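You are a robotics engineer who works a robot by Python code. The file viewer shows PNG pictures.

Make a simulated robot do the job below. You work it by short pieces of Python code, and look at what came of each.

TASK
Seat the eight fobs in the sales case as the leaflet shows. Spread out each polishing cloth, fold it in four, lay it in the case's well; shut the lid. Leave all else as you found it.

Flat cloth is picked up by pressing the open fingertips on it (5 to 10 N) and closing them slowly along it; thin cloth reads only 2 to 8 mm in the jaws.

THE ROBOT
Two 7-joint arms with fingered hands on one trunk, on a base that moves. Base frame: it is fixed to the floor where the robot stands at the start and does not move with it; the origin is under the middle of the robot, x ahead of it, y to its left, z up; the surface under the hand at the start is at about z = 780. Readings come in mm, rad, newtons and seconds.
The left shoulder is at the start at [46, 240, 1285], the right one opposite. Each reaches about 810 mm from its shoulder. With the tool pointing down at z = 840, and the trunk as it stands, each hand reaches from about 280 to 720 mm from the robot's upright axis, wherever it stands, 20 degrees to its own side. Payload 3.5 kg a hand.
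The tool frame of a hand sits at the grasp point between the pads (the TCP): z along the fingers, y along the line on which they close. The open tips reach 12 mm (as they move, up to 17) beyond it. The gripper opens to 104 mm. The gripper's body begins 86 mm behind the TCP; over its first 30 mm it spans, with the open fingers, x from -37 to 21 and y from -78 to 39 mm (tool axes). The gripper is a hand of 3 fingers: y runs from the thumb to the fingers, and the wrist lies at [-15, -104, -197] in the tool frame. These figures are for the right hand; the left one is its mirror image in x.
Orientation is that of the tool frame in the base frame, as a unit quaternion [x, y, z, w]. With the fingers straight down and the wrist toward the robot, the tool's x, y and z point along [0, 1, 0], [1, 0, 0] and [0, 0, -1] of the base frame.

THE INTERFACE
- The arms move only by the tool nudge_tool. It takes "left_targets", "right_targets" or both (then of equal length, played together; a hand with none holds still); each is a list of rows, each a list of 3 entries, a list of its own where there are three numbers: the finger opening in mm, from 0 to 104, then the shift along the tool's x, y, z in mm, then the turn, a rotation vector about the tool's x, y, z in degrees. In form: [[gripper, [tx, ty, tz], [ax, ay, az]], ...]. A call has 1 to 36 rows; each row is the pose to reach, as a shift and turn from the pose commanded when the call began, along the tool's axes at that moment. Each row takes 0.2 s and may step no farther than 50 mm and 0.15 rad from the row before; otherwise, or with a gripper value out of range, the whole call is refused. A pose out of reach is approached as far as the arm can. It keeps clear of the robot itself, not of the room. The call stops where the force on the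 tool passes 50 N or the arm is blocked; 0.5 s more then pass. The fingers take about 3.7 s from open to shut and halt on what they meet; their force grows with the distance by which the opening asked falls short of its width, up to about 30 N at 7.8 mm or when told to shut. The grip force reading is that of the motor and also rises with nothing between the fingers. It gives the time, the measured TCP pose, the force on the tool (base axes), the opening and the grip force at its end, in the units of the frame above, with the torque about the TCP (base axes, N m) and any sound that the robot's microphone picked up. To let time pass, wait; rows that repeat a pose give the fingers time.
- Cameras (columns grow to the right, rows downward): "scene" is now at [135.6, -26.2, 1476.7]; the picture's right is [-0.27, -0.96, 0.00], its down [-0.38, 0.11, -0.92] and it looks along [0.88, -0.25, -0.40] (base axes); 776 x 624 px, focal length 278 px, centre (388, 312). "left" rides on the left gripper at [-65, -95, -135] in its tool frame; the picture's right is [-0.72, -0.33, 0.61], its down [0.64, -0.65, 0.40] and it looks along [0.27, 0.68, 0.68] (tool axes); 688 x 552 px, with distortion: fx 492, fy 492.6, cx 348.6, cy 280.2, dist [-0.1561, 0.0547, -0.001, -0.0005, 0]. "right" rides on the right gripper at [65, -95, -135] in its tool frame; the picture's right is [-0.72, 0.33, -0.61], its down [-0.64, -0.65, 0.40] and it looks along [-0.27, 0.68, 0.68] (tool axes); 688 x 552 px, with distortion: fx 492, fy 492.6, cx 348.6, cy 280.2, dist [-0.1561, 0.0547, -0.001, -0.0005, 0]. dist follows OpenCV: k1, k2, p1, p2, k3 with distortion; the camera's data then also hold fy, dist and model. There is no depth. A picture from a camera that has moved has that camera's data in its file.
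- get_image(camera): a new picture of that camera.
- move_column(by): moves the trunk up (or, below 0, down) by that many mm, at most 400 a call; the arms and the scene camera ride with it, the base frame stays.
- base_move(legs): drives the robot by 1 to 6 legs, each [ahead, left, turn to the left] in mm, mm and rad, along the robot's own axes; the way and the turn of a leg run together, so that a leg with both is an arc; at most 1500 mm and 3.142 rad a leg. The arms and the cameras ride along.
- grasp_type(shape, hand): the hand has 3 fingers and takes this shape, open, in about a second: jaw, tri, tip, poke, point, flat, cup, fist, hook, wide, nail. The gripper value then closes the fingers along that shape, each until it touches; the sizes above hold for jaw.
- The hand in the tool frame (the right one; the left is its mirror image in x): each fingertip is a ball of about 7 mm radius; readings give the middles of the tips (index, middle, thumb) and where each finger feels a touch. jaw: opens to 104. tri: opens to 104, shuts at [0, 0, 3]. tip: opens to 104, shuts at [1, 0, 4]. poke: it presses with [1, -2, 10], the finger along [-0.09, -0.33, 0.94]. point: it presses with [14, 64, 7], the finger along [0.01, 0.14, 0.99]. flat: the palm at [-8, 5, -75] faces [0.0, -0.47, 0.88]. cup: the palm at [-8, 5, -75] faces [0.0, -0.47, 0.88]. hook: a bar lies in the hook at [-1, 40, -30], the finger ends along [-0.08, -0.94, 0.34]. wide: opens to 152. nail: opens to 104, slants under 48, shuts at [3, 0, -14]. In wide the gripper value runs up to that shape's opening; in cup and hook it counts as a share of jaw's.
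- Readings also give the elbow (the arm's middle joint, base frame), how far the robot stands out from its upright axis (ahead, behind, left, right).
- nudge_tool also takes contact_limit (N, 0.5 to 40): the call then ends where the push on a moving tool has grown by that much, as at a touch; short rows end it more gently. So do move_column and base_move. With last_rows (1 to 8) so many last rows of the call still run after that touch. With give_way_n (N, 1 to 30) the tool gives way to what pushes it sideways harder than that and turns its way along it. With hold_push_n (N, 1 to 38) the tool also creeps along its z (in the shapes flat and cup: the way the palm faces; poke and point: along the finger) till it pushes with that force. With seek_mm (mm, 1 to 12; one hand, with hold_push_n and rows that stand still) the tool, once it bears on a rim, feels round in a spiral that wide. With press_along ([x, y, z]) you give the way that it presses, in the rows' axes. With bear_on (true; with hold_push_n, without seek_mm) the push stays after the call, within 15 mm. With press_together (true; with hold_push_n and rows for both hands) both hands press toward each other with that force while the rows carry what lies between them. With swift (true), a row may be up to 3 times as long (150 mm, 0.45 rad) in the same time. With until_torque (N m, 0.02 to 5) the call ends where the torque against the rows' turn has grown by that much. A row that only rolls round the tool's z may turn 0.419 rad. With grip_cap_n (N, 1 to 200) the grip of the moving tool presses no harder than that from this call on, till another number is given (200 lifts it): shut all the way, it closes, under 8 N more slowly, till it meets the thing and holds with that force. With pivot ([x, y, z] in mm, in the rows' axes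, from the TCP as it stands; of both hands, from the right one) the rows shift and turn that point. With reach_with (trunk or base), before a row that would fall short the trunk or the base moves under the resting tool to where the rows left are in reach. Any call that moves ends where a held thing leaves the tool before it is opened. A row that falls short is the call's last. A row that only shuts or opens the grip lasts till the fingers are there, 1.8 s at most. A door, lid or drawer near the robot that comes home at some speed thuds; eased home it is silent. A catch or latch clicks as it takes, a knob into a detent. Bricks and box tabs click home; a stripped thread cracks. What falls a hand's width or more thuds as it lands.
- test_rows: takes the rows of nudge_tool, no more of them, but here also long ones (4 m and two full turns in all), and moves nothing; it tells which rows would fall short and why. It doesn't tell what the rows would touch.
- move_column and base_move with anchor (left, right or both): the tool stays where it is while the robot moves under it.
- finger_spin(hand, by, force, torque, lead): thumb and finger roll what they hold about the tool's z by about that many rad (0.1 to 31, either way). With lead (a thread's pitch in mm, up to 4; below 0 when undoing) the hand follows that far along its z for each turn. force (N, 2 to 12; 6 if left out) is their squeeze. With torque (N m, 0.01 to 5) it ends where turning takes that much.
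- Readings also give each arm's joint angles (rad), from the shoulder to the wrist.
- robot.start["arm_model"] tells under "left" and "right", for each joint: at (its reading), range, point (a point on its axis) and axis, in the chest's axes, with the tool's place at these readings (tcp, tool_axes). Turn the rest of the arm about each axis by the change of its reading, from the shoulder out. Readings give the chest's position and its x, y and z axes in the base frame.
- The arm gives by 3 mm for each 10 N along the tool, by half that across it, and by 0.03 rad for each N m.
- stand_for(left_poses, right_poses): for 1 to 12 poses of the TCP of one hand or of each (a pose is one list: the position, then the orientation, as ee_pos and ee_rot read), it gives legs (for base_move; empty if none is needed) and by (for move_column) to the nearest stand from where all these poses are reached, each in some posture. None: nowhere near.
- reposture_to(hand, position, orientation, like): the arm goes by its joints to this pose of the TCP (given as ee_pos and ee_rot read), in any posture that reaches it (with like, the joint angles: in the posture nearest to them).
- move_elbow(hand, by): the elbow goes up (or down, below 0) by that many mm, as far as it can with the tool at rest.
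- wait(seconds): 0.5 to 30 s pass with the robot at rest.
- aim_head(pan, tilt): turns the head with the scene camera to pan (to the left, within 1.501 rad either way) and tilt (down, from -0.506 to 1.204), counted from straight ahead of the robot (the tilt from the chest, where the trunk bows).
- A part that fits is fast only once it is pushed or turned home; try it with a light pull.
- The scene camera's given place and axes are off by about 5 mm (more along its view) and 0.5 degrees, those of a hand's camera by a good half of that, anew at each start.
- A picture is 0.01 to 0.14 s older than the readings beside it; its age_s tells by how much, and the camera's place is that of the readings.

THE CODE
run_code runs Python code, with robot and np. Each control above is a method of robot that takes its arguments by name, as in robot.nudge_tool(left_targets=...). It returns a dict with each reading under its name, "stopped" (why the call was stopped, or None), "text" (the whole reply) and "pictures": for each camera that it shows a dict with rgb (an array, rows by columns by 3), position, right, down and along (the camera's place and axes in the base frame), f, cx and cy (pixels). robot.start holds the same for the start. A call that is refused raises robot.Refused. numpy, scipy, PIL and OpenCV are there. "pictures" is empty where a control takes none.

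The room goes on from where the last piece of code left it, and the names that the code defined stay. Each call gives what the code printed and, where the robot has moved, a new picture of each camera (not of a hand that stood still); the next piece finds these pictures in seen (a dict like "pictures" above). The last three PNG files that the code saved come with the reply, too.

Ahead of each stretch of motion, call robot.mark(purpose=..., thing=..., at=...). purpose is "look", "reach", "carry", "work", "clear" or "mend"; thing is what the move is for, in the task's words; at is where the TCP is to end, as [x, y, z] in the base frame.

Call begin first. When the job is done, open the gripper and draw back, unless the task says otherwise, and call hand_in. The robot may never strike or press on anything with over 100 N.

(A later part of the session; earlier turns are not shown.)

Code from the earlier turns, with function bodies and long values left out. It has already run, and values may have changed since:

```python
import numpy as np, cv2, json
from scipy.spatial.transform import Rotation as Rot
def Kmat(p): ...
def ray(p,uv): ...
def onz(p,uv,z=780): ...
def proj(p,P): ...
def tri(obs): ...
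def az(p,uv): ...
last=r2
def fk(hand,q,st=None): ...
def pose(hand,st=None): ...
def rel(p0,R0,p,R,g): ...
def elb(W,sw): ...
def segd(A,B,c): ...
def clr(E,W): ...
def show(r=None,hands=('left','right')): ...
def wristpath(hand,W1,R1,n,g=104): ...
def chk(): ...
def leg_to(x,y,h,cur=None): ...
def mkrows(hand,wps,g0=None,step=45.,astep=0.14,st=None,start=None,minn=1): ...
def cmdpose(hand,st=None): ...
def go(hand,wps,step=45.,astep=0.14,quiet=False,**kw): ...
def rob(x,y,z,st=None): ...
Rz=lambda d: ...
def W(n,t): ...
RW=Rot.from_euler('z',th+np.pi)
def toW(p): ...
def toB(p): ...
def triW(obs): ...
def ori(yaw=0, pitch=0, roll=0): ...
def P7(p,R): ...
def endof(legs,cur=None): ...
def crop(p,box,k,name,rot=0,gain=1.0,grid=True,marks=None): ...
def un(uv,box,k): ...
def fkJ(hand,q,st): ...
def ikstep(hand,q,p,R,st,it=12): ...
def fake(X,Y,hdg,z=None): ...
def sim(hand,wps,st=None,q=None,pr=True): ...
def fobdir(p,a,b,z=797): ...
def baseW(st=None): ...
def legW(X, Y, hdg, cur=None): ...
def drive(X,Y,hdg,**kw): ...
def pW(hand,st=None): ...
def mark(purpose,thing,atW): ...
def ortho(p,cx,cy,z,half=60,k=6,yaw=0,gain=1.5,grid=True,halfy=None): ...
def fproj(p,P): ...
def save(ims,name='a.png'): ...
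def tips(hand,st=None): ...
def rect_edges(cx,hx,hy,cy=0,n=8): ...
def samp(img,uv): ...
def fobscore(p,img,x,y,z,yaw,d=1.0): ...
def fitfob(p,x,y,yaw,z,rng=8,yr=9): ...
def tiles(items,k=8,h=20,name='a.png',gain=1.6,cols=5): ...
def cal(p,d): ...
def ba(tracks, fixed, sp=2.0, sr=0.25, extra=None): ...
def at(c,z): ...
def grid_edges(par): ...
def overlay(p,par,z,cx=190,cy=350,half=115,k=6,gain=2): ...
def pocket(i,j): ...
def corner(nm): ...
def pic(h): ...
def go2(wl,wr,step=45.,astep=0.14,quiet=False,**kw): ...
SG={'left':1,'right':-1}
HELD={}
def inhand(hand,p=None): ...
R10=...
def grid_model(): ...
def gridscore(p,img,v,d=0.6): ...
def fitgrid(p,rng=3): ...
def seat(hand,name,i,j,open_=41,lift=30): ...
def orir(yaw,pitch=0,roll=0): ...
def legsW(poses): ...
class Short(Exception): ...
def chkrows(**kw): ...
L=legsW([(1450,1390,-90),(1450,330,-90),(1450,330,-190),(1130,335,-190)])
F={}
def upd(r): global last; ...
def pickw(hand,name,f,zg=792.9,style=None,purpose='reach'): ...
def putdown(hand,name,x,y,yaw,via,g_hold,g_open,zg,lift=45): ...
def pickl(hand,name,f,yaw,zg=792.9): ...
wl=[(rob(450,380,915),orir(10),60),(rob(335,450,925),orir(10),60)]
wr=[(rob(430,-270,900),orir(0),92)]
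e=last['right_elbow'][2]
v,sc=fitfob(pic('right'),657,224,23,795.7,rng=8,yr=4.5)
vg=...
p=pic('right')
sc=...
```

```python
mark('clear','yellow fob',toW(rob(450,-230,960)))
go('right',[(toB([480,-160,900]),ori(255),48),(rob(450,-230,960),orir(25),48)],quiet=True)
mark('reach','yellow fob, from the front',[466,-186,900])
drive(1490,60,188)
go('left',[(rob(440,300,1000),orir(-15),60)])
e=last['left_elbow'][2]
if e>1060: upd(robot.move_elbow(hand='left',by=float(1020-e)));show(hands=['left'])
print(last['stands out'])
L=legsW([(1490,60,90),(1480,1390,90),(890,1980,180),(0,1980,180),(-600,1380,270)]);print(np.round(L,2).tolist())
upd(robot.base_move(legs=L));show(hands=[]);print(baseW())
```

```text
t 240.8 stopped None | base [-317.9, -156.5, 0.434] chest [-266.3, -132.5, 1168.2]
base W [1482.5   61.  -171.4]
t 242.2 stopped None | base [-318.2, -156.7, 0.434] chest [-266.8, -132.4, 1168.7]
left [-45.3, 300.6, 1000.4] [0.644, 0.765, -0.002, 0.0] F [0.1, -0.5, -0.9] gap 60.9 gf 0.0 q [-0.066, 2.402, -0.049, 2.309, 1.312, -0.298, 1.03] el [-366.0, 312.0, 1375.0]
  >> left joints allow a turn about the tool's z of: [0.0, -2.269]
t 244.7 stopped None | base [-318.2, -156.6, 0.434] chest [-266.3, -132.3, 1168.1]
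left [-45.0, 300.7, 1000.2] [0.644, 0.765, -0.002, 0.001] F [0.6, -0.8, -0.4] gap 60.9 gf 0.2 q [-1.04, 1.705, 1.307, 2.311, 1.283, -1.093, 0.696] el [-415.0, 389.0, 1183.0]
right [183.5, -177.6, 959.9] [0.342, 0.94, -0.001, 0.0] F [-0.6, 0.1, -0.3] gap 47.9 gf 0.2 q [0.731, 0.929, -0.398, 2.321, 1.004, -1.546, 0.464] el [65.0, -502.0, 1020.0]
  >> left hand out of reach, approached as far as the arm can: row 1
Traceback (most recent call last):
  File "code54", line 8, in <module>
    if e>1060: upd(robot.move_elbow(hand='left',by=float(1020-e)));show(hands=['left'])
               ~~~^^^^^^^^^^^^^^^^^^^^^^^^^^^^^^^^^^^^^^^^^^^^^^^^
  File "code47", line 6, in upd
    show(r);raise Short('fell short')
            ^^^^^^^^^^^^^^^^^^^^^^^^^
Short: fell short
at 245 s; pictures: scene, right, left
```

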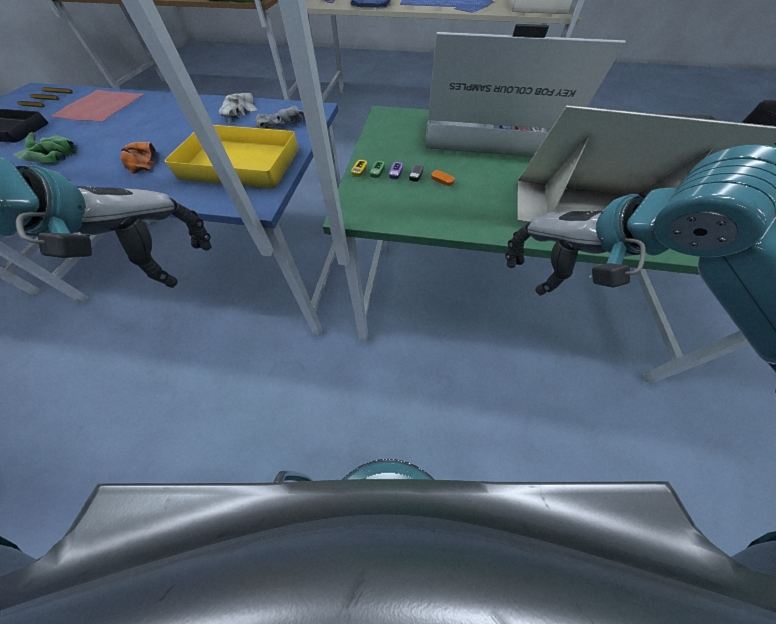

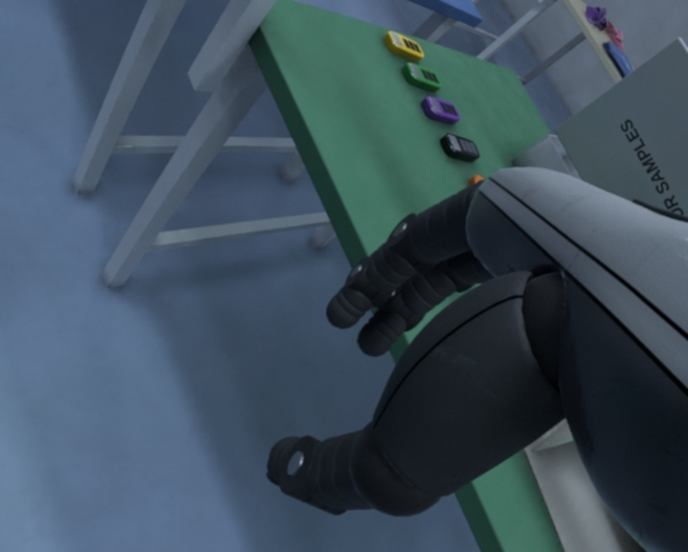

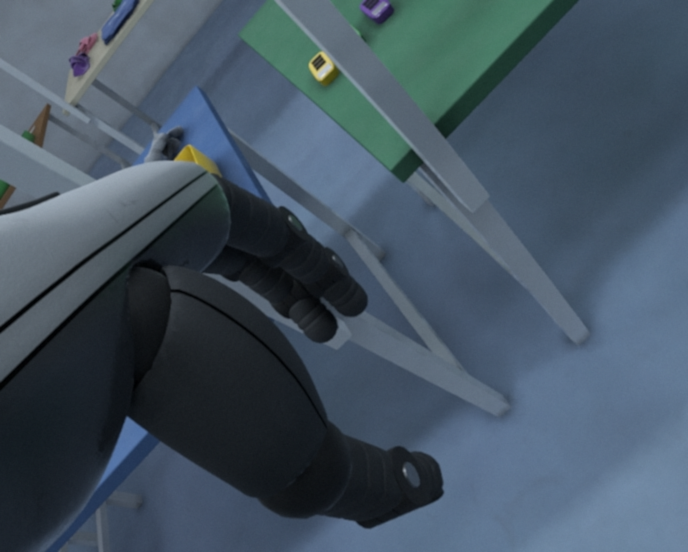

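```python
QN=[0.8,0.95,-0.3,2.3,1.05,-1.65,0.6]
def repost(hand,p,R,like=QN):
    q,pts,ep,er=ikstep(hand,like,np.array(p),R,last,it=60);print('like',q.round(2).tolist(),round(ep,1))
    upd(robot.reposture_to(hand=hand,position=list(map(float,p)),orientation=list(map(float,R.as_quat())),like=list(map(float,q))));show(hands=[hand])
repost('left',rob(440,300,1000),orir(-15))
print(last['stands out'])
L=legsW([(1490,60,90),(1480,1390,90),(890,1980,180),(0,1980,180),(-600,1380,270)]);print(np.round(L,2).tolist())
upd(robot.base_move(legs=L));show(hands=[]);print(baseW())
```

```text
like [0.66, 1.09, -0.16, 2.31, 1.14, -1.57, 0.51] 0.1
t 248.1 stopped None | base [-318.2, -156.7, 0.434] chest [-266.2, -132.4, 1168.2]
left [-45.1, 300.6, 1000.3] [0.643, 0.766, -0.002, 0.001] F [0.2, -0.1, -0.7] gap 60.9 gf 0.0 q [0.661, 1.096, -0.169, 2.311, 1.143, -1.571, 0.52] el [-378.0, 375.0, 1054.0]
[510.0, 240.0, 580.0, 550.0]
[[-6.92, -4.32, -1.72], [1330.0, 10.0, 0.0], [926.77, 0.0, 1.57], [890.0, 0.0, 0.0], [942.48, -0.0, 1.57]]
t 272.1 stopped None | base [2088.9, -816.7, 1.844] chest [2072.8, -764.8, 1168.2]
  >> cut short: leg 3, 5
[-642.2 1370.2  -90.6]
at 272 s; pictures: scene, right, left
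```

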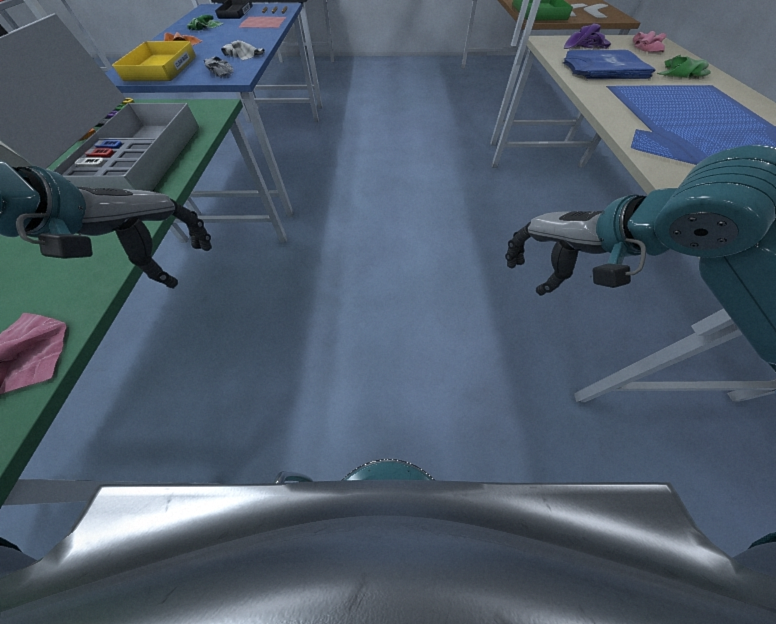

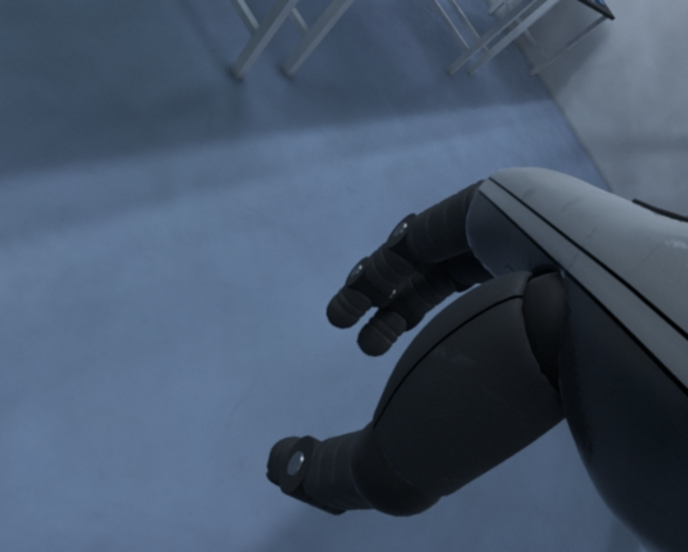

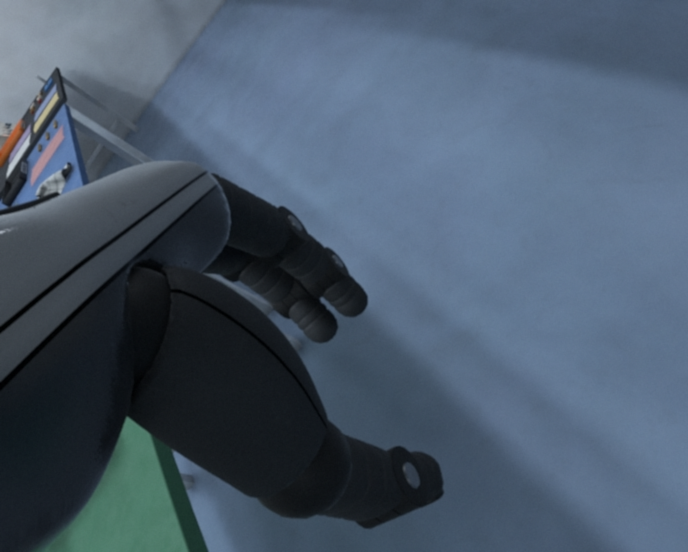

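```python
L=legsW([(-600,-120,-90),(-600,-120,22)]);upd(robot.base_move(legs=L));print(baseW())
wl=[(rob(370,420,1000),orir(-10),52)];wr=[(rob(490,-370,930),orir(55),48)]
print(chkrows(left_targets=mkrows('left',wl)),chkrows(right_targets=mkrows('right',wr)))
go2(wl,wr)
drive(-215,25,22);print(pW('left'),pW('right'))
st=last
wp=[(toB([466,-186,840]),ori(81)),(toB([466,-186,793]),None),(toB([440,-170,880]),None),(toB([190,-70,915]),None),(toB([141,386,880]),ori(90)),(toB([141,386,855]),None),(toB([190,-70,915]),None),(toB([463,-126,793]),ori(82)),(toB([190,-70,915]),None),(toB([141,437,855]),ori(90)),(toB([241,437,855]),ori(90))]
q,out=sim('right',wp,st)
p=pic('right')
for nm,g in dict(yellow=(466,-186,-9),green=(463,-126,-8),purple=(460,-66,-7),black=(465,-2,-8)).items(): F[nm],sc=fitfob(p,*g,795.7,rng=8);print(nm,F[nm],sc)
```

```text
[-596.1 -107.5   22.6]
['every row is in reach'] ['every row is in reach']
t 286.0 stopped None | base [1629.9, 588.6, -2.464] chest [1586.5, 555.7, 1168.6]
left [1604.8, 30.0, 1000.2] [0.86, -0.51, 0.001, 0.001] F [0.0, 1.2, -0.8] gap 51.4 gf 0.1 q [-0.052, 0.983, 0.775, 2.299, 1.281, -1.674, 0.138] el [1894.0, 158.0, 1014.0]
right [1016.1, 568.0, 930.2] [0.999, 0.034, -0.001, 0.0] F [0.5, 0.5, 0.2] gap 47.9 gf 0.1 q [0.712, 1.047, -0.286, 1.667, 1.553, -1.412, -0.686] el [1178.0, 866.0, 1046.0]
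  >> left joints allow a turn about the tool's z of: [1.92, -1.047]
  >> right joints allow a turn about the tool's z of: [3.316, -2.443]
t 288.7 stopped None | base [1305.8, 361.3, -2.471] chest [1261.9, 327.1, 1168.5]
base W [-221.2   19.7   22.1]
[ -35.8  549.4 1000.    11.9    0.     0.2] [ 373.3 -135.7  929.9   77.1   -0.     0. ]
  tcp [ 466. -186.  840.] q [1.01, 0.8, -0.43, 0.84, 1.46, -1.46, -1.32] E [ 185. -301. 1041.] W [ 464. -291. 1037.] err 0 0.00
  tcp [ 466. -186.  793.] q [1.01, 0.74, -0.44, 0.68, 1.45, -1.39, -1.45] E [ 188. -284. 1031.] W [ 464. -291.  990.] err 0 0.00
  tcp [ 440. -170.  880.] q [0.91, 0.89, -0.38, 1.16, 1.51, -1.48, -1.1] E [ 167. -330. 1039.] W [ 439. -275. 1077.] err 0 0.00
  tcp [190. -70. 915.] q [0.2, 1.24, -0.13, 2.43, 1.4, -1.14, -0.18] E [  75. -427. 1064.] W [ 189. -176. 1112.] err 0 0.00
  tcp [141. 386. 880.] q [1.12, -0.27, -1.03, 1.18, 0.74, -1.23, -0.05] E [ 123.   11. 1014.] W [ 156.  282. 1077.] err 0 0.00
  tcp [141. 386. 855.] q [1.08, -0.27, -1.05, 1.15, 0.73, -1.18, -0.08] E [ 118.    8. 1005.] W [ 156.  282. 1052.] err 0 0.00
  tcp [190. -70. 915.] q [0.36, 1.29, -0.29, 2.37, 1.54, -1.1, -0.38] E [  87. -426. 1082.] W [ 205. -174. 1112.] err 0 0.00
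  tcp [ 463. -126.  793.] q [1.0, 0.7, -0.54, 0.81, 1.47, -1.32, -1.31] E [ 188. -272. 1023.] W [ 463. -231.  990.] err 0 0.00
  tcp [190. -70. 915.] q [0.29, 1.34, -0.25, 2.43, 1.44, -1.03, -0.19] E [  82. -433. 1093.] W [ 190. -175. 1112.] err 0 0.00
  tcp [141. 437. 855.] q [1.45, -0.39, -1.57, 0.77, 1.32, -0.8, -0.01] E [ 125.   51. 1089.] W [ 155.  327. 1052.] err 4 0.01
  tcp [241. 437. 855.] q [1.49, -0.39, -1.58, 0.48, 1.63, -0.76, -0.41] E [ 129.   52. 1102.] W [ 237.  305. 1053.] err 24 0.05
yellow [ 458.8 -179.2   11.3] 2.0263800621032715
green [ 464.  -130.2   -3. ] 0.9260669946670532
purple [463.3 -65.1  -7.1] 3.724221706390381
black [457.7   2.8 -24.1] 1.3717715740203857
at 289 s; pictures: scene, right, left
```

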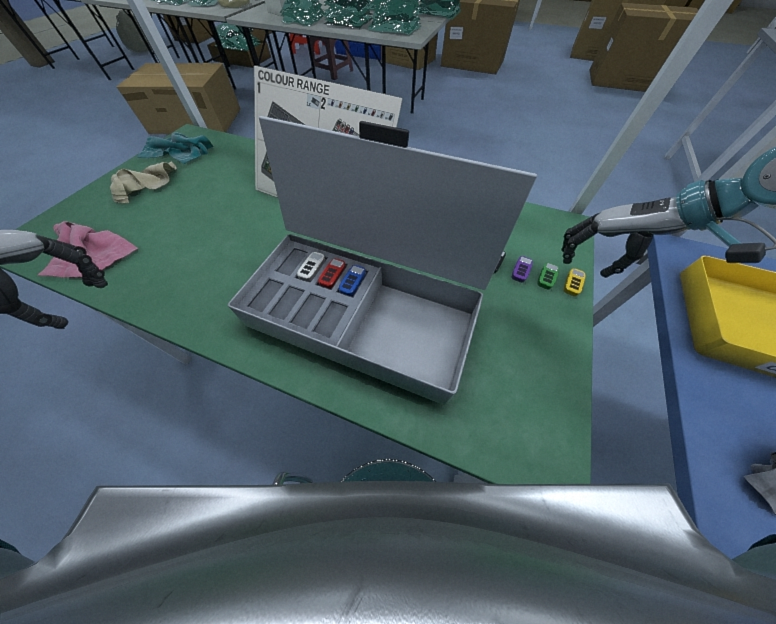

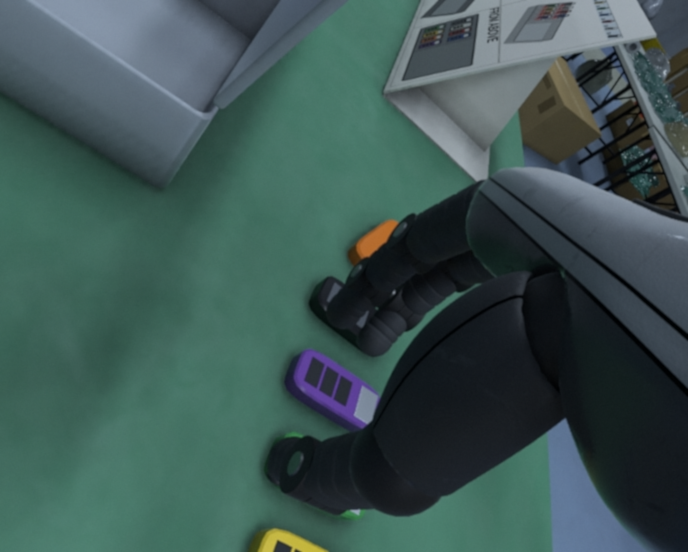

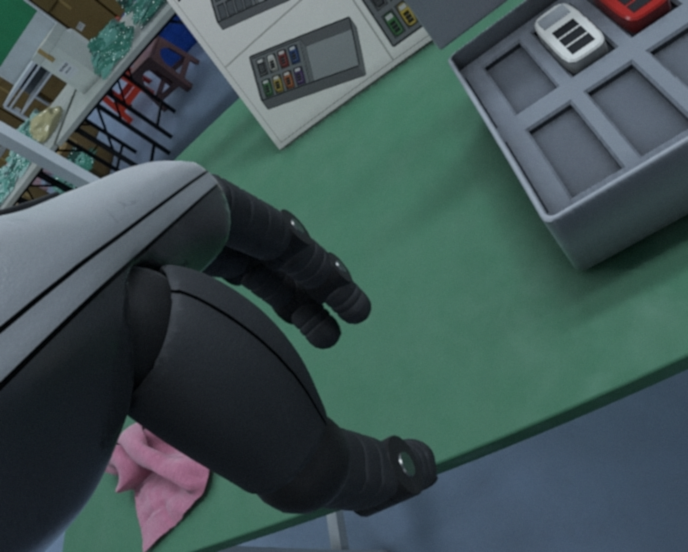

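```python
def pickw(hand,name,f,zg=793.2,style=None,purpose='reach',op=47):
    sg=style or SG[hand]
    R=ori(f[2]-90*sg);c=toB([f[0],f[1],0])-R.apply([1.5*SG[hand],-0.3,0])
    mark(purpose,name+' fob',[f[0],f[1],zg])
    go(hand,[(at(c,816),R,op,20),(at(c,797),R,op,10),(at(c,zg),R,op),(at(c,zg),R,op),(at(c,zg),R,24),(at(c,zg),R,24)],grip_cap_n=9)
    HELD[hand]=795.7-pW(hand)[2];print('held',HELD[hand])
    return 28<last[hand+'_finger_gap']<38
def fetch(name,g):
    mark('reach',name+' fob',[g[0],g[1],793])
    go('right',[(toB([g[0]-25,g[1]-10,880]),ori(g[2]+90),47),(toB([g[0]-3,g[1]-2,836]),None,47,28)],quiet=True)
    v,sc=fitfob(pic('right'),*g,795.7,rng=6,yr=4.5);print(name,v,sc);assert sc>2.5
    assert pickw('right',name,v)
def tocase(name,i,j,stop=None):
    pk=pocket(i,j);mark('carry',name+' fob',[pk[0],pk[1],856]);w=pW('right')
    wp=[(toB([w[0],w[1],830]),None,24,18),(toB([w[0]-50,min(w[1]-15,-70),880]),None,24,35),(toB([215,-70,905]),ori(85),24,38)]
    wp2=[(toB([min(pk[0],215)-1.5,pk[1]-90,905]),ori(89),24,38),(toB([pk[0]-1.5,pk[1],892]),None,24,30),(toB([pk[0]-1.5,pk[1],868]),None,24,13)]
    if stop is None: go('right',wp+wp2,quiet=True)
    else:
        go('right',wp,quiet=True);drive(*stop);go('right',wp2,quiet=True)
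fetch('yellow',(467,-186,-9))
tocase('yellow',0,1)
seat('right','yellow',0,1,open_=40)
```

```text
yellow [ 466.7 -185.8   -8.4] 4.913947105407715
t 293.3 stopped None | base [1305.4, 361.0, -2.471] chest [1262.1, 326.9, 1168.6]
right [588.9, 364.4, 795.5] [0.998, 0.067, 0.0, 0.006] F [-0.7, -0.2, 4.1] gap 33.2 gf 8.7 q [1.007, 0.731, -0.417, 0.672, 1.443, -1.398, -1.463] el [828.0, 537.0, 1031.0]
  >> left_mean force: [-0.34, 0.66, -0.87]
  >> right_mean force: [-0.25, 0.6, 4.79]
  >> right_touch: [[5.5, 18.7, 3.8], [-11.1, 18.2, 2.8], [0.6, -16.8, 2.5]]
  >> right joints allow a turn about the tool's z of: [3.316, 0.0]
held 0.20000000000015916
t 294.8 stopped stopped in row 6 (right hand): the held thing left the tool; the commanded pose is now the measured one | base [1305.4, 361.1, -2.471] chest [1261.9, 326.8, 1168.3]
left [1276.5, -199.3, 1000.0] [0.858, -0.514, 0.001, 0.0] F [-0.1, 0.5, -0.8] gap 51.4 gf 0.1 q [-0.052, 0.981, 0.777, 2.297, 1.281, -1.674, 0.136] el [1566.0, -73.0, 1013.0]
right [642.7, 389.7, 879.7] [0.998, 0.068, 0.0, 0.002] F [-0.3, 0.5, 0.1] gap 23.8 gf 0.0 q [0.728, 1.009, -0.297, 1.328, 1.595, -1.449, -1.072] el [853.0, 631.0, 1038.0]
  >> right joints allow a turn about the tool's z of: [3.84, -1.92]
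  >> stopped in row 6 (right hand): the held thing left the tool; the commanded pose is now the measured one
Traceback (most recent call last):
  File "code57", line 22, in <module>
    tocase('yellow',0,1)
    ~~~~~~^^^^^^^^^^^^^^
  File "code57", line 18, in tocase
    if stop is None: go('right',wp+wp2,quiet=True)
                     ~~^^^^^^^^^^^^^^^^^^^^^^^^^^^
  File "code11", line 20, in go
    r=upd(robot.nudge_tool(**{hand+'_targets':rows},**kw));GRIP[hand]=rows[-1][0]
  File "code47", line 6, in upd
    show(r);raise Short('fell short')
            ^^^^^^^^^^^^^^^^^^^^^^^^^
Short: fell short
at 295 s; pictures: scene, right
```

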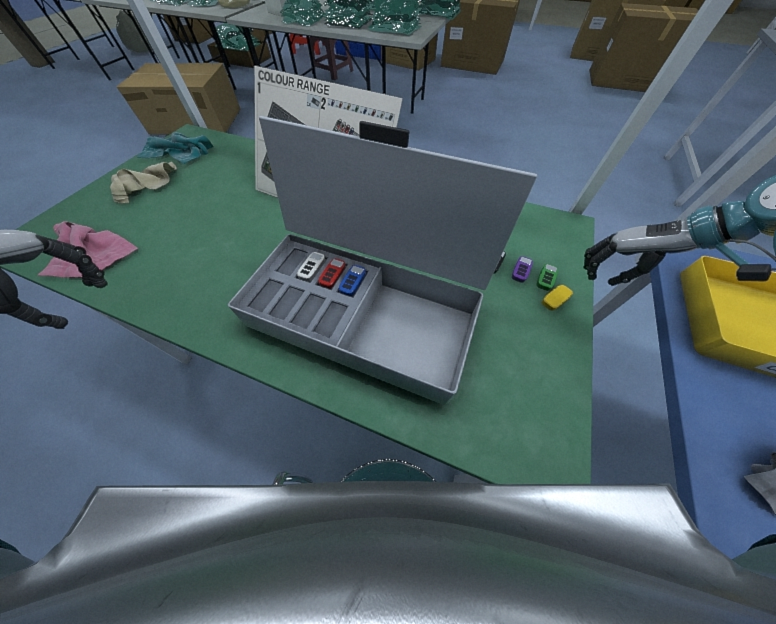

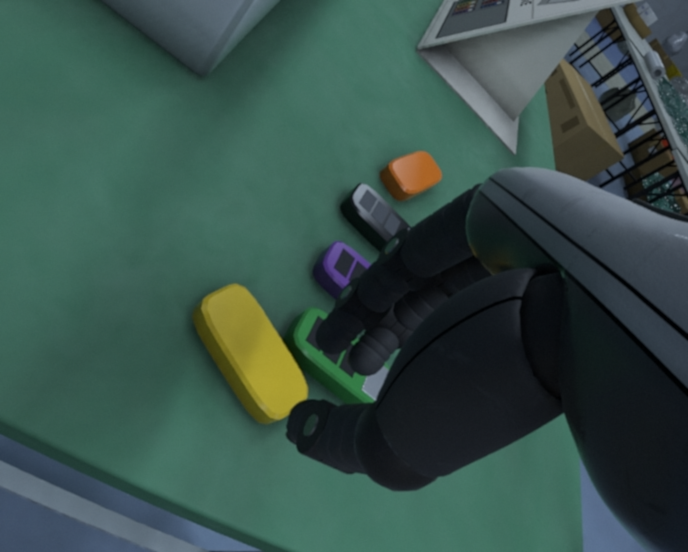

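```python
R16=pic('right');st16=last
def toolray(p,uv,st,hand,x):
    p0,R=pose(hand,st);o=R.inv().apply(p['position']-p0);r=R.inv().apply(ray(p,uv)[0]);return o+r*(x-o[0])/r[0]
for nm,uv in dict(DIP=(348,287),PIP=(394,240),thumbIP=(305,438)).items():
    print(nm,[toolray(R10,uv,{'right_ee_pos':[966.5,-119.2,868.6],'right_ee_rot':[0.991,0.137,-0.002,-0.001]},'right',x).round().tolist() for x in (8,12,16,20)])
save(ortho(R16,440,-120,795.7,120,5))
crop(seen['scene'],(560,190,776,320),6,'b.png',gain=1.5)
```

```text
DIP [[8.0, 45.0, 7.0], [12.0, 36.0, -3.0], [16.0, 26.0, -13.0], [20.0, 16.0, -23.0]]
PIP [[8.0, 61.0, -16.0], [12.0, 50.0, -24.0], [16.0, 39.0, -33.0], [20.0, 28.0, -41.0]]
thumbIP [[8.0, -34.0, -16.0], [12.0, -38.0, -24.0], [16.0, -42.0, -33.0], [20.0, -47.0, -41.0]]
at 295 s; pictures: a.png, b.png
```

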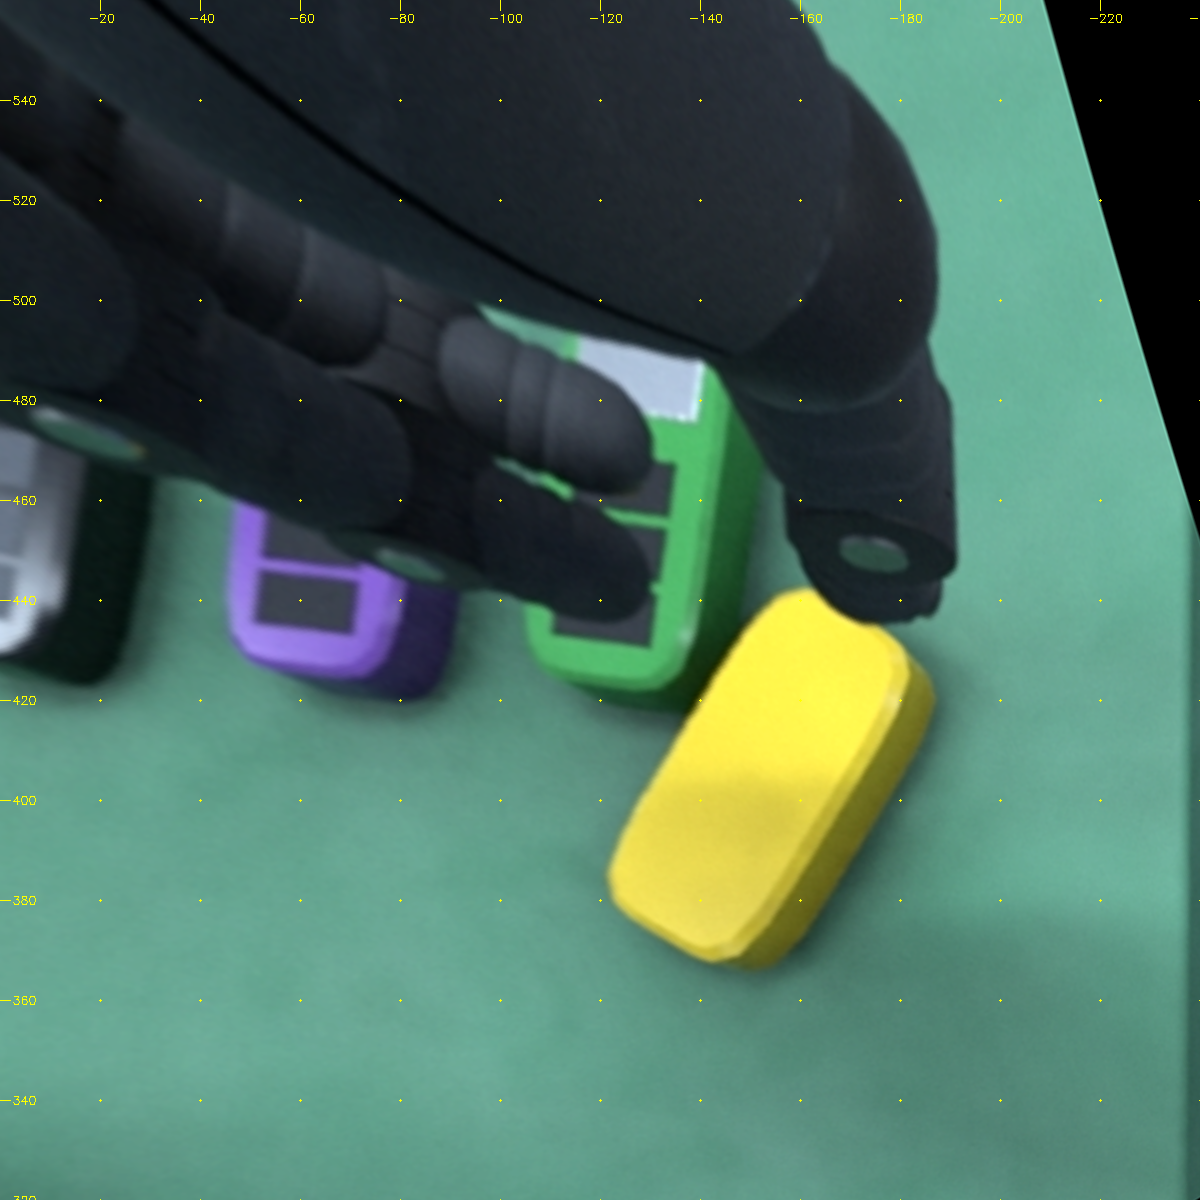

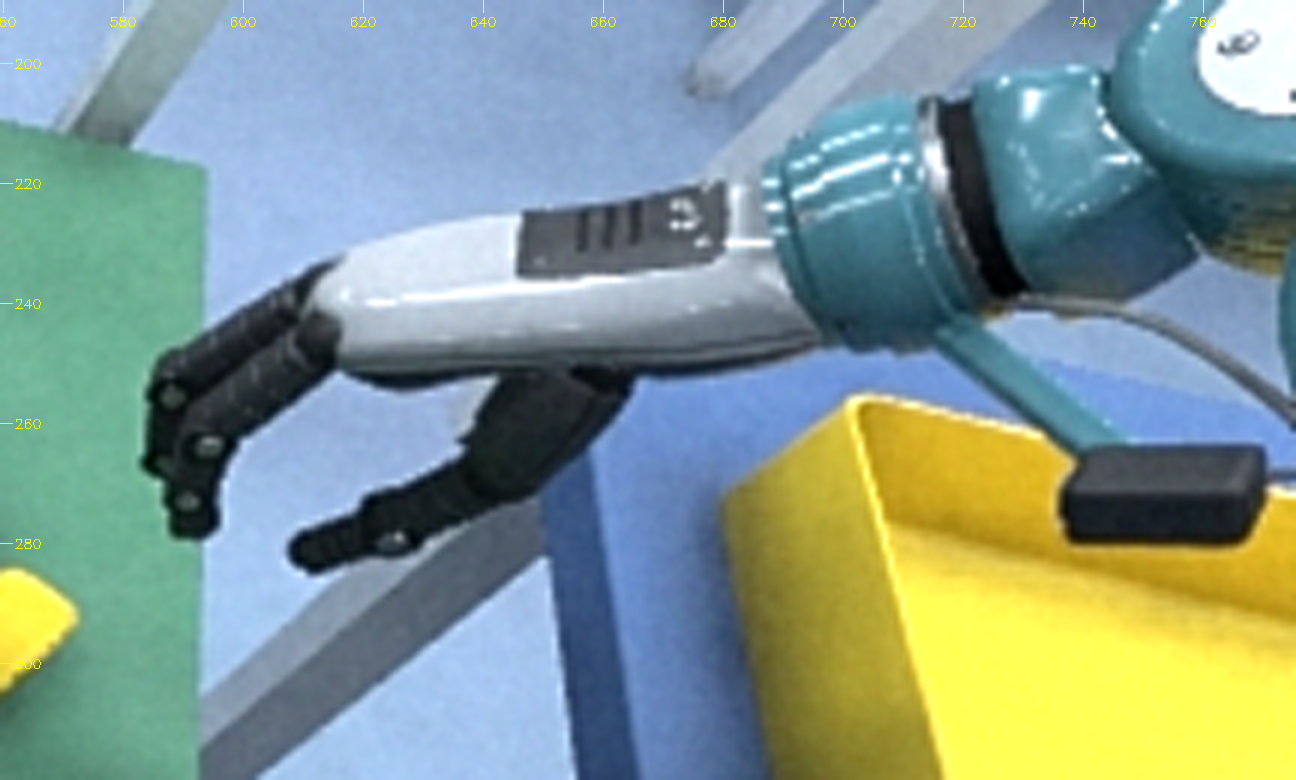

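```python
def giverR(phi,psi=0,tilt=0):
    # tool z to the left, y ahead; phi turns y down, tilt lowers z
    M=Rot.from_matrix(np.array([[0,0,1],[1,0,0],[0,1,0.]]).T)
    return RW*Rz(psi)*Rot.from_euler('x',-tilt,degrees=True)*Rot.from_euler('y',phi,degrees=True)*M
def recvR(Rg,s):
    x,y,z=Rg.as_matrix().T;xl=s*y;zl=-z
    return Rot.from_matrix(np.array([xl,np.cross(zl,xl),zl]).T)
print((RW.inv()*giverR(0)).as_matrix())
for phi in (0,30,50):
  for s in (1,-1):
    H=np.array([170,170,1030.]);Rg=giverR(phi*s,10);Rr=recvR(Rg,s);zl=Rr.apply([0,0,1])
    print('phi',phi*s,'s',s)
    if phi or s==1: sim('right',[(toB([215,-90,915]),ori(10)),(toB(H),Rg)])
    sim('left',[(toB(H)-zl*70,Rr),(toB(H),None),(toB([141,386,900]),ori(-90)),(toB([141,386,856]),ori(-90))])
```

```text
[[0. 1. 0.]
 [0. 0. 1.]
 [1. 0. 0.]]
phi 0 s 1
  tcp [215. -90. 915.] q [0.45, 0.9, -0.38, 2.5, 0.57, -1.85, 1.06] E [ 101. -357.  985.] W [ 160. -113. 1107.] err 35 0.08
  tcp [ 170.  170. 1030.] q [-0.06, -0.15, -0.2, 2.42, 0.71, -0.91, 0.87] E [-115. -143.  869.] W [ 101.  -42. 1015.] err 0 0.00
  tcp [ 158.  239. 1030.] q [0.53, -0.05, 0.1, 1.42, 2.18, -1.68, -1.22] E [-110.  310.  895.] W [138. 436. 926.] err 0 0.00
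  tcp [ 170.  170. 1030.] q [0.48, -0.17, 0.01, 1.47, 2.08, -1.59, -1.28] E [-110.  270.  892.] W [151. 367. 926.] err 0 0.00
  tcp [141. 386. 900.] q [0.91, 0.48, -0.39, 1.53, 1.42, -1.97, -1.27] E [-99. 469. 984.] W [ 156.  490. 1097.] err 0 0.00
  tcp [141. 386. 856.] q [0.84, 0.48, -0.42, 1.48, 1.37, -1.89, -1.36] E [-110.  463.  970.] W [ 156.  490. 1053.] err 0 0.00
phi 0 s -1
  tcp [ 158.  239. 1030.] q [0.9, 0.62, -0.51, 1.9, 1.76, -1.56, 2.34] E [-125.  493.  994.] W [ 109.  431. 1134.] err 0 0.00
  tcp [ 170.  170. 1030.] q [0.94, 0.48, -0.63, 1.95, 1.63, -1.49, 2.49] E [-92. 465. 986.] W [ 121.  362. 1134.] err 0 0.00
  tcp [141. 386. 900.] q [1.93, 1.02, -2.56, 1.57, 2.85, -0.85, 2.99] E [-172.  566. 1176.] W [ 25. 585. 978.] err 131 1.03
  tcp [141. 386. 856.] q [1.86, 1.03, -2.56, 1.63, 2.85, -0.71, 2.99] E [-176.  567. 1162.] W [  5. 566. 949.] err 123 0.98
phi 30 s 1
  tcp [215. -90. 915.] q [0.45, 0.9, -0.38, 2.5, 0.57, -1.85, 1.06] E [ 101. -357.  985.] W [ 160. -113. 1107.] err 35 0.08
  tcp [ 170.  170. 1030.] q [0.08, -0.34, -0.15, 2.5, 0.47, -1.48, 1.36] E [-96. -76. 881.] W [ 109.  -41. 1068.] err 1 0.00
  tcp [ 158.  239. 1030.] q [0.36, -0.02, 0.1, 1.68, 2.04, -1.37, -0.7] E [-158.  300.  875.] W [ 85. 426. 932.] err 0 0.00
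  tcp [ 170.  170. 1030.] q [0.31, -0.14, -0.02, 1.73, 1.93, -1.28, -0.75] E [-158.  259.  874.] W [ 97. 357. 932.] err 0 0.00
  tcp [141. 386. 900.] q [0.91, 0.49, -0.4, 1.53, 1.43, -1.96, -1.26] E [-100.  470.  985.] W [ 156.  490. 1097.] err 0 0.00
  tcp [141. 386. 856.] q [0.85, 0.49, -0.42, 1.48, 1.37, -1.89, -1.36] E [-110.  464.  971.] W [ 156.  490. 1053.] err 0 0.00
phi -30 s -1
  tcp [215. -90. 915.] q [0.45, 0.9, -0.38, 2.5, 0.57, -1.85, 1.06] E [ 101. -357.  985.] W [ 160. -113. 1107.] err 35 0.08
  tcp [ 170.  170. 1030.] q [0.12, 0.42, -0.52, 2.24, 1.0, -0.11, 0.53] E [  -8. -273.  883.] W [123. -39. 965.] err 0 0.00
  tcp [ 158.  239. 1030.] q [0.72, 0.7, -0.44, 2.1, 1.57, -1.26, 1.98] E [-173.  498.  977.] W [  59.  422. 1113.] err 0 0.00
  tcp [ 170.  170. 1030.] q [0.78, 0.56, -0.6, 2.15, 1.37, -1.23, 2.16] E [-134.  471.  964.] W [  72.  353. 1113.] err 0 0.00
  tcp [141. 386. 900.] q [1.0, 0.62, -0.62, 1.53, 1.59, -1.8, -1.25] E [-111.  498. 1013.] W [ 156.  490. 1097.] err 0 0.00
  tcp [141. 386. 856.] q [0.94, 0.61, -0.64, 1.48, 1.54, -1.73, -1.34] E [-118.  492.  998.] W [ 156.  490. 1053.] err 0 0.00
phi 50 s 1
  tcp [215. -90. 915.] q [0.45, 0.9, -0.38, 2.5, 0.57, -1.85, 1.06] E [ 101. -357.  985.] W [ 160. -113. 1107.] err 35 0.08
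  tcp [ 170.  170. 1030.] q [0.3, -0.06, -0.24, 2.49, 0.57, -1.65, 2.01] E [  -7. -128.  871.] W [ 127.  -38. 1100.] err 0 0.00
  tcp [ 158.  239. 1030.] q [0.27, 0.04, 0.06, 1.86, 1.89, -1.19, -0.3] E [-188.  308.  869.] W [ 54. 421. 951.] err 0 0.00
  tcp [ 170.  170. 1030.] q [0.23, -0.07, -0.08, 1.91, 1.76, -1.09, -0.32] E [-187.  269.  867.] W [ 66. 352. 951.] err 0 0.00
  tcp [141. 386. 900.] q [0.92, 0.51, -0.42, 1.53, 1.45, -1.94, -1.26] E [-101.  473.  988.] W [ 156.  490. 1097.] err 0 0.00
  tcp [141. 386. 856.] q [0.86, 0.5, -0.45, 1.48, 1.39, -1.87, -1.36] E [-111.  467.  974.] W [ 156.  490. 1053.] err 0 0.00
phi -50 s -1
  tcp [215. -90. 915.] q [0.45, 0.9, -0.38, 2.5, 0.57, -1.85, 1.06] E [ 101. -357.  985.] W [ 160. -113. 1107.] err 35 0.08
  tcp [ 170.  170. 1030.] q [0.36, 0.64, -0.8, 2.1, 0.67, 0.32, 0.72] E [  65. -300.  920.] W [150. -34. 940.] err 0 0.00
  tcp [ 158.  239. 1030.] q [0.53, 0.64, -0.31, 2.17, 1.44, -1.12, 1.67] E [-199.  474.  944.] W [  35.  418. 1086.] err 0 0.00
  tcp [ 170.  170. 1030.] q [0.59, 0.5, -0.49, 2.23, 1.19, -1.11, 1.85] E [-164.  445.  929.] W [  47.  349. 1086.] err 0 0.00
  tcp [141. 386. 900.] q [0.99, 0.61, -0.6, 1.53, 1.58, -1.81, -1.25] E [-110.  496. 1010.] W [ 156.  490. 1097.] err 0 0.00
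  tcp [141. 386. 856.] q [0.93, 0.6, -0.62, 1.48, 1.53, -1.74, -1.34] E [-118.  490.  996.] W [ 156.  490. 1053.] err 0 0.00
at 295 s; pictures: none, as the robot has not moved
```

```python
def descend(hand,c,R,op,zg):
    f0=last[hand+'_wrist_force'][2]
    go(hand,[(at(c,816),R,op,20),(at(c,798),R,op,9),(at(c,zg+1),R,op),(at(c,zg),R,op),(at(c,zg),R,op)],quiet=True)
    w=pW(hand);df=last[hand+'_wrist_force'][2]-f0;print('down',w,'dFz',round(df,1),last.get(hand+'_touch'))
    if w[2]>zg+0.8 or df>3.0: raise Short('rides on something')
def shut(hand,g,cap=9):
    p,R=pose(hand);go(hand,[(p,R,g),(p,R,g)],grip_cap_n=cap,quiet=True)
    w=pW(hand);HELD[hand]=795.7-w[2];print('shut',w,'gap',last[hand+'_finger_gap'],'F',last[hand+'_wrist_force'],last.get(hand+'_touch'))
    if w[2]>793.9: raise Short('grip too high')
def pickl(hand,name,f,yaw,zg=792.9,purpose='reach'):
    R=ori(yaw);c=toB([f[0],f[1],0])-R.apply([2.5*SG[hand],-0.3,0])
    mark(purpose,name+' fob',[f[0],f[1],zg]);descend(hand,c,R,92,zg);shut(hand,64)
    return 68<last[hand+'_finger_gap']<78
def pickw(hand,name,f,zg=792.9,op=44,off=0):
    R=ori(f[2]-90*SG[hand]);c=toB([f[0],f[1],0])-R.apply([1.5*SG[hand],-0.3+off,0])
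    mark('reach',name+' fob',[f[0],f[1],zg]);descend(hand,c,R,op,zg);shut(hand,24)
    return 28<last[hand+'_finger_gap']<38
mark('mend','yellow fob',[404.6,-151.7,793])
wp=[(toB([400,-155,850]),ori(-32.5),92),(toB([402,-153,833]),None,92,17)]
sim('right',wp);print(chkrows(right_targets=mkrows('right',wp)))
go('right',wp)
save(ortho(pic('right'),404.6,-151.7,795.7,60,6,yaw=-32.5))
```

```text
tcp [ 400. -155.  850.] q [0.59, 0.73, -0.39, 1.88, 0.21, -1.81, 1.27] E [ 123. -308.  965.] W [ 304. -112. 1047.] err 0 0.00
  tcp [ 402. -153.  833.] q [0.57, 0.71, -0.4, 1.84, 0.19, -1.76, 1.29] E [ 119. -306.  960.] W [ 306. -110. 1030.] err 0 0.00
['every row is in reach']
t 298.7 stopped None | base [1305.4, 361.1, -2.471] chest [1261.8, 326.9, 1168.3]
right [659.4, 352.2, 832.5] [-0.6, 0.8, 0.0, 0.0] F [-0.1, 0.3, 0.2] gap 92.8 gf 0.1 q [0.562, 0.693, -0.379, 1.843, 0.168, -1.765, 1.264] el [891.0, 576.0, 956.0]
  >> right joints allow a turn about the tool's z of: [1.745, -3.316]
at 299 s; pictures: scene, right, a.png
```

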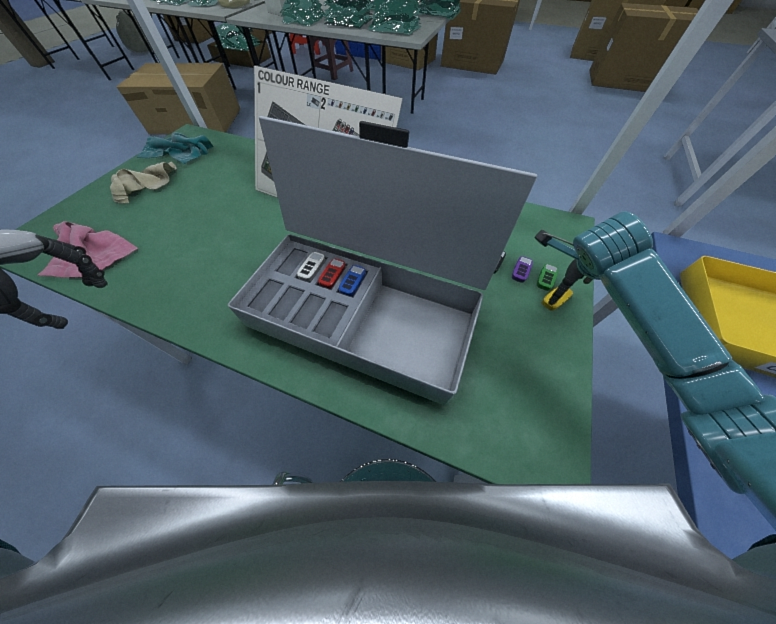

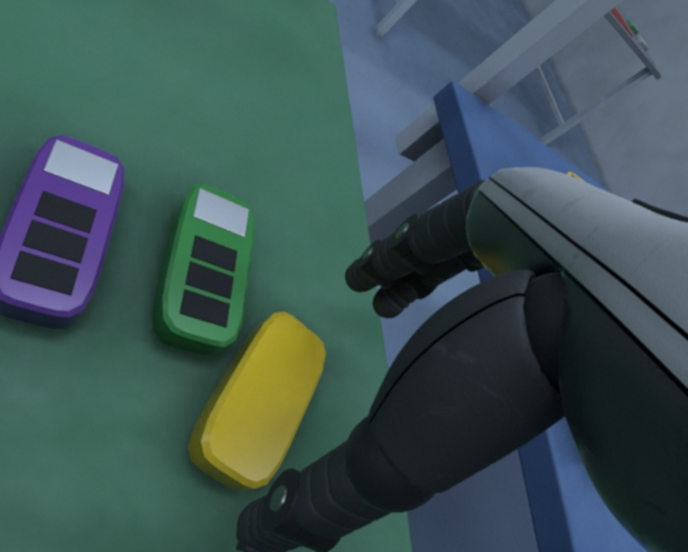

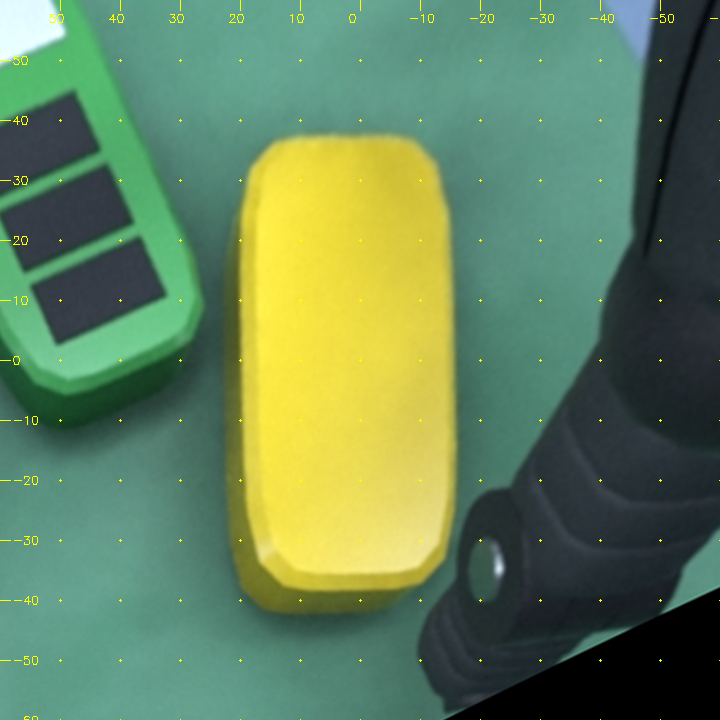

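```python
p=pic('right')
for nm,g in dict(green=(459,-125,-7),purple=(463,-65,-7)).items(): F[nm],sc=fitfob(p,*g,795.7,rng=6);print(nm,F[nm],sc)
assert pickl('right','yellow',[405.2,-150.7],-32.5,purpose='mend')
w=pW('right');mark('mend','yellow fob, to be turned over',[185,150,1030])
go('right',[(toB([w[0],w[1],825]),None,64,14),(toB([300,-110,880]),ori(0),64,28),(toB([235,-60,905]),ori(20),64,25),(toB([225,50,915]),ori(25),64,28)])
print(pW('right'))
st=fake(-325,230,0);H=np.array([185,150,1030.])
for phi,s in ((0,1),(20,1),(0,-1),(-20,-1)):
    Rg=giverR(phi);Rr=recvR(Rg,s);zl=Rr.apply([0,0,1]);print(phi,s)
    sim('right',[(toB(H),Rg)],st)
    sim('left',[(toB(H)-zl*70,Rr),(toB(H),None)],st)
```

```text
green [ 461.2 -124.6   -8.4] 4.577609539031982
purple [464.  -63.7  -6.9] 4.894688606262207
down [ 407.4 -148.8  793.1  -32.6   -0.     0. ] dFz 0.8 [None, [-6.8, 54.0, 12.2], None]
shut [ 407.2 -148.7  793.2  -32.6   -0.     0. ] gap 72.4 F [0.2, 0.1, 1.3] [[5.8, 38.8, 4.7], [-8.0, 39.1, 5.9], [0.4, -35.7, 3.6]]
t 304.3 stopped None | base [1305.4, 361.1, -2.471] chest [1261.8, 326.9, 1168.2]
left [1276.4, -199.2, 1000.1] [0.858, -0.514, 0.001, 0.001] F [-0.6, 0.8, -0.8] gap 51.4 gf 0.1 q [-0.052, 0.981, 0.777, 2.297, 1.283, -1.674, 0.138] el [1566.0, -73.0, 1013.0]
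right [825.6, 317.2, 898.4] [0.872, -0.489, 0.002, 0.0] F [-0.1, 0.4, -0.4] gap 71.4 gf 9.4 q [0.394, 0.899, -0.37, 2.512, 0.515, -1.714, 0.967] el [899.0, 640.0, 981.0]
  >> right_touch: [[6.8, 38.8, 4.0], [-9.1, 37.7, 4.0], [0.6, -36.2, 3.2]]
  >> right hand out of reach, approached as far as the arm can: row 12 (row 12: joint 4 at its end (1 is at the shoulder); short by 22.0 mm and 0.087 rad)
  >> right joints allow a turn about the tool's z of: [0.349, -4.363]
Traceback (most recent call last):
  File "code61", line 5, in <module>
    go('right',[(toB([w[0],w[1],825]),None,64,14),(toB([300,-110,880]),ori(0),64,28),(toB([235,-60,905]),ori(20),64,25),(toB([225,50,915]),ori(25),64,28)])
    ~~^^^^^^^^^^^^^^^^^^^^^^^^^^^^^^^^^^^^^^^^^^^^^^^^^^^^^^^^^^^^^^^^^^^^^^^^^^^^^^^^^^^^^^^^^^^^^^^^^^^^^^^^^^^^^^^^^^^^^^^^^^^^^^^^^^^^^^^^^^^^^^^^^^^^^
  File "code11", line 20, in go
    r=upd(robot.nudge_tool(**{hand+'_targets':rows},**kw));GRIP[hand]=rows[-1][0]
  File "code47", line 6, in upd
    show(r);raise Short('fell short')
            ^^^^^^^^^^^^^^^^^^^^^^^^^
Short: fell short
at 304 s; pictures: scene, right
```

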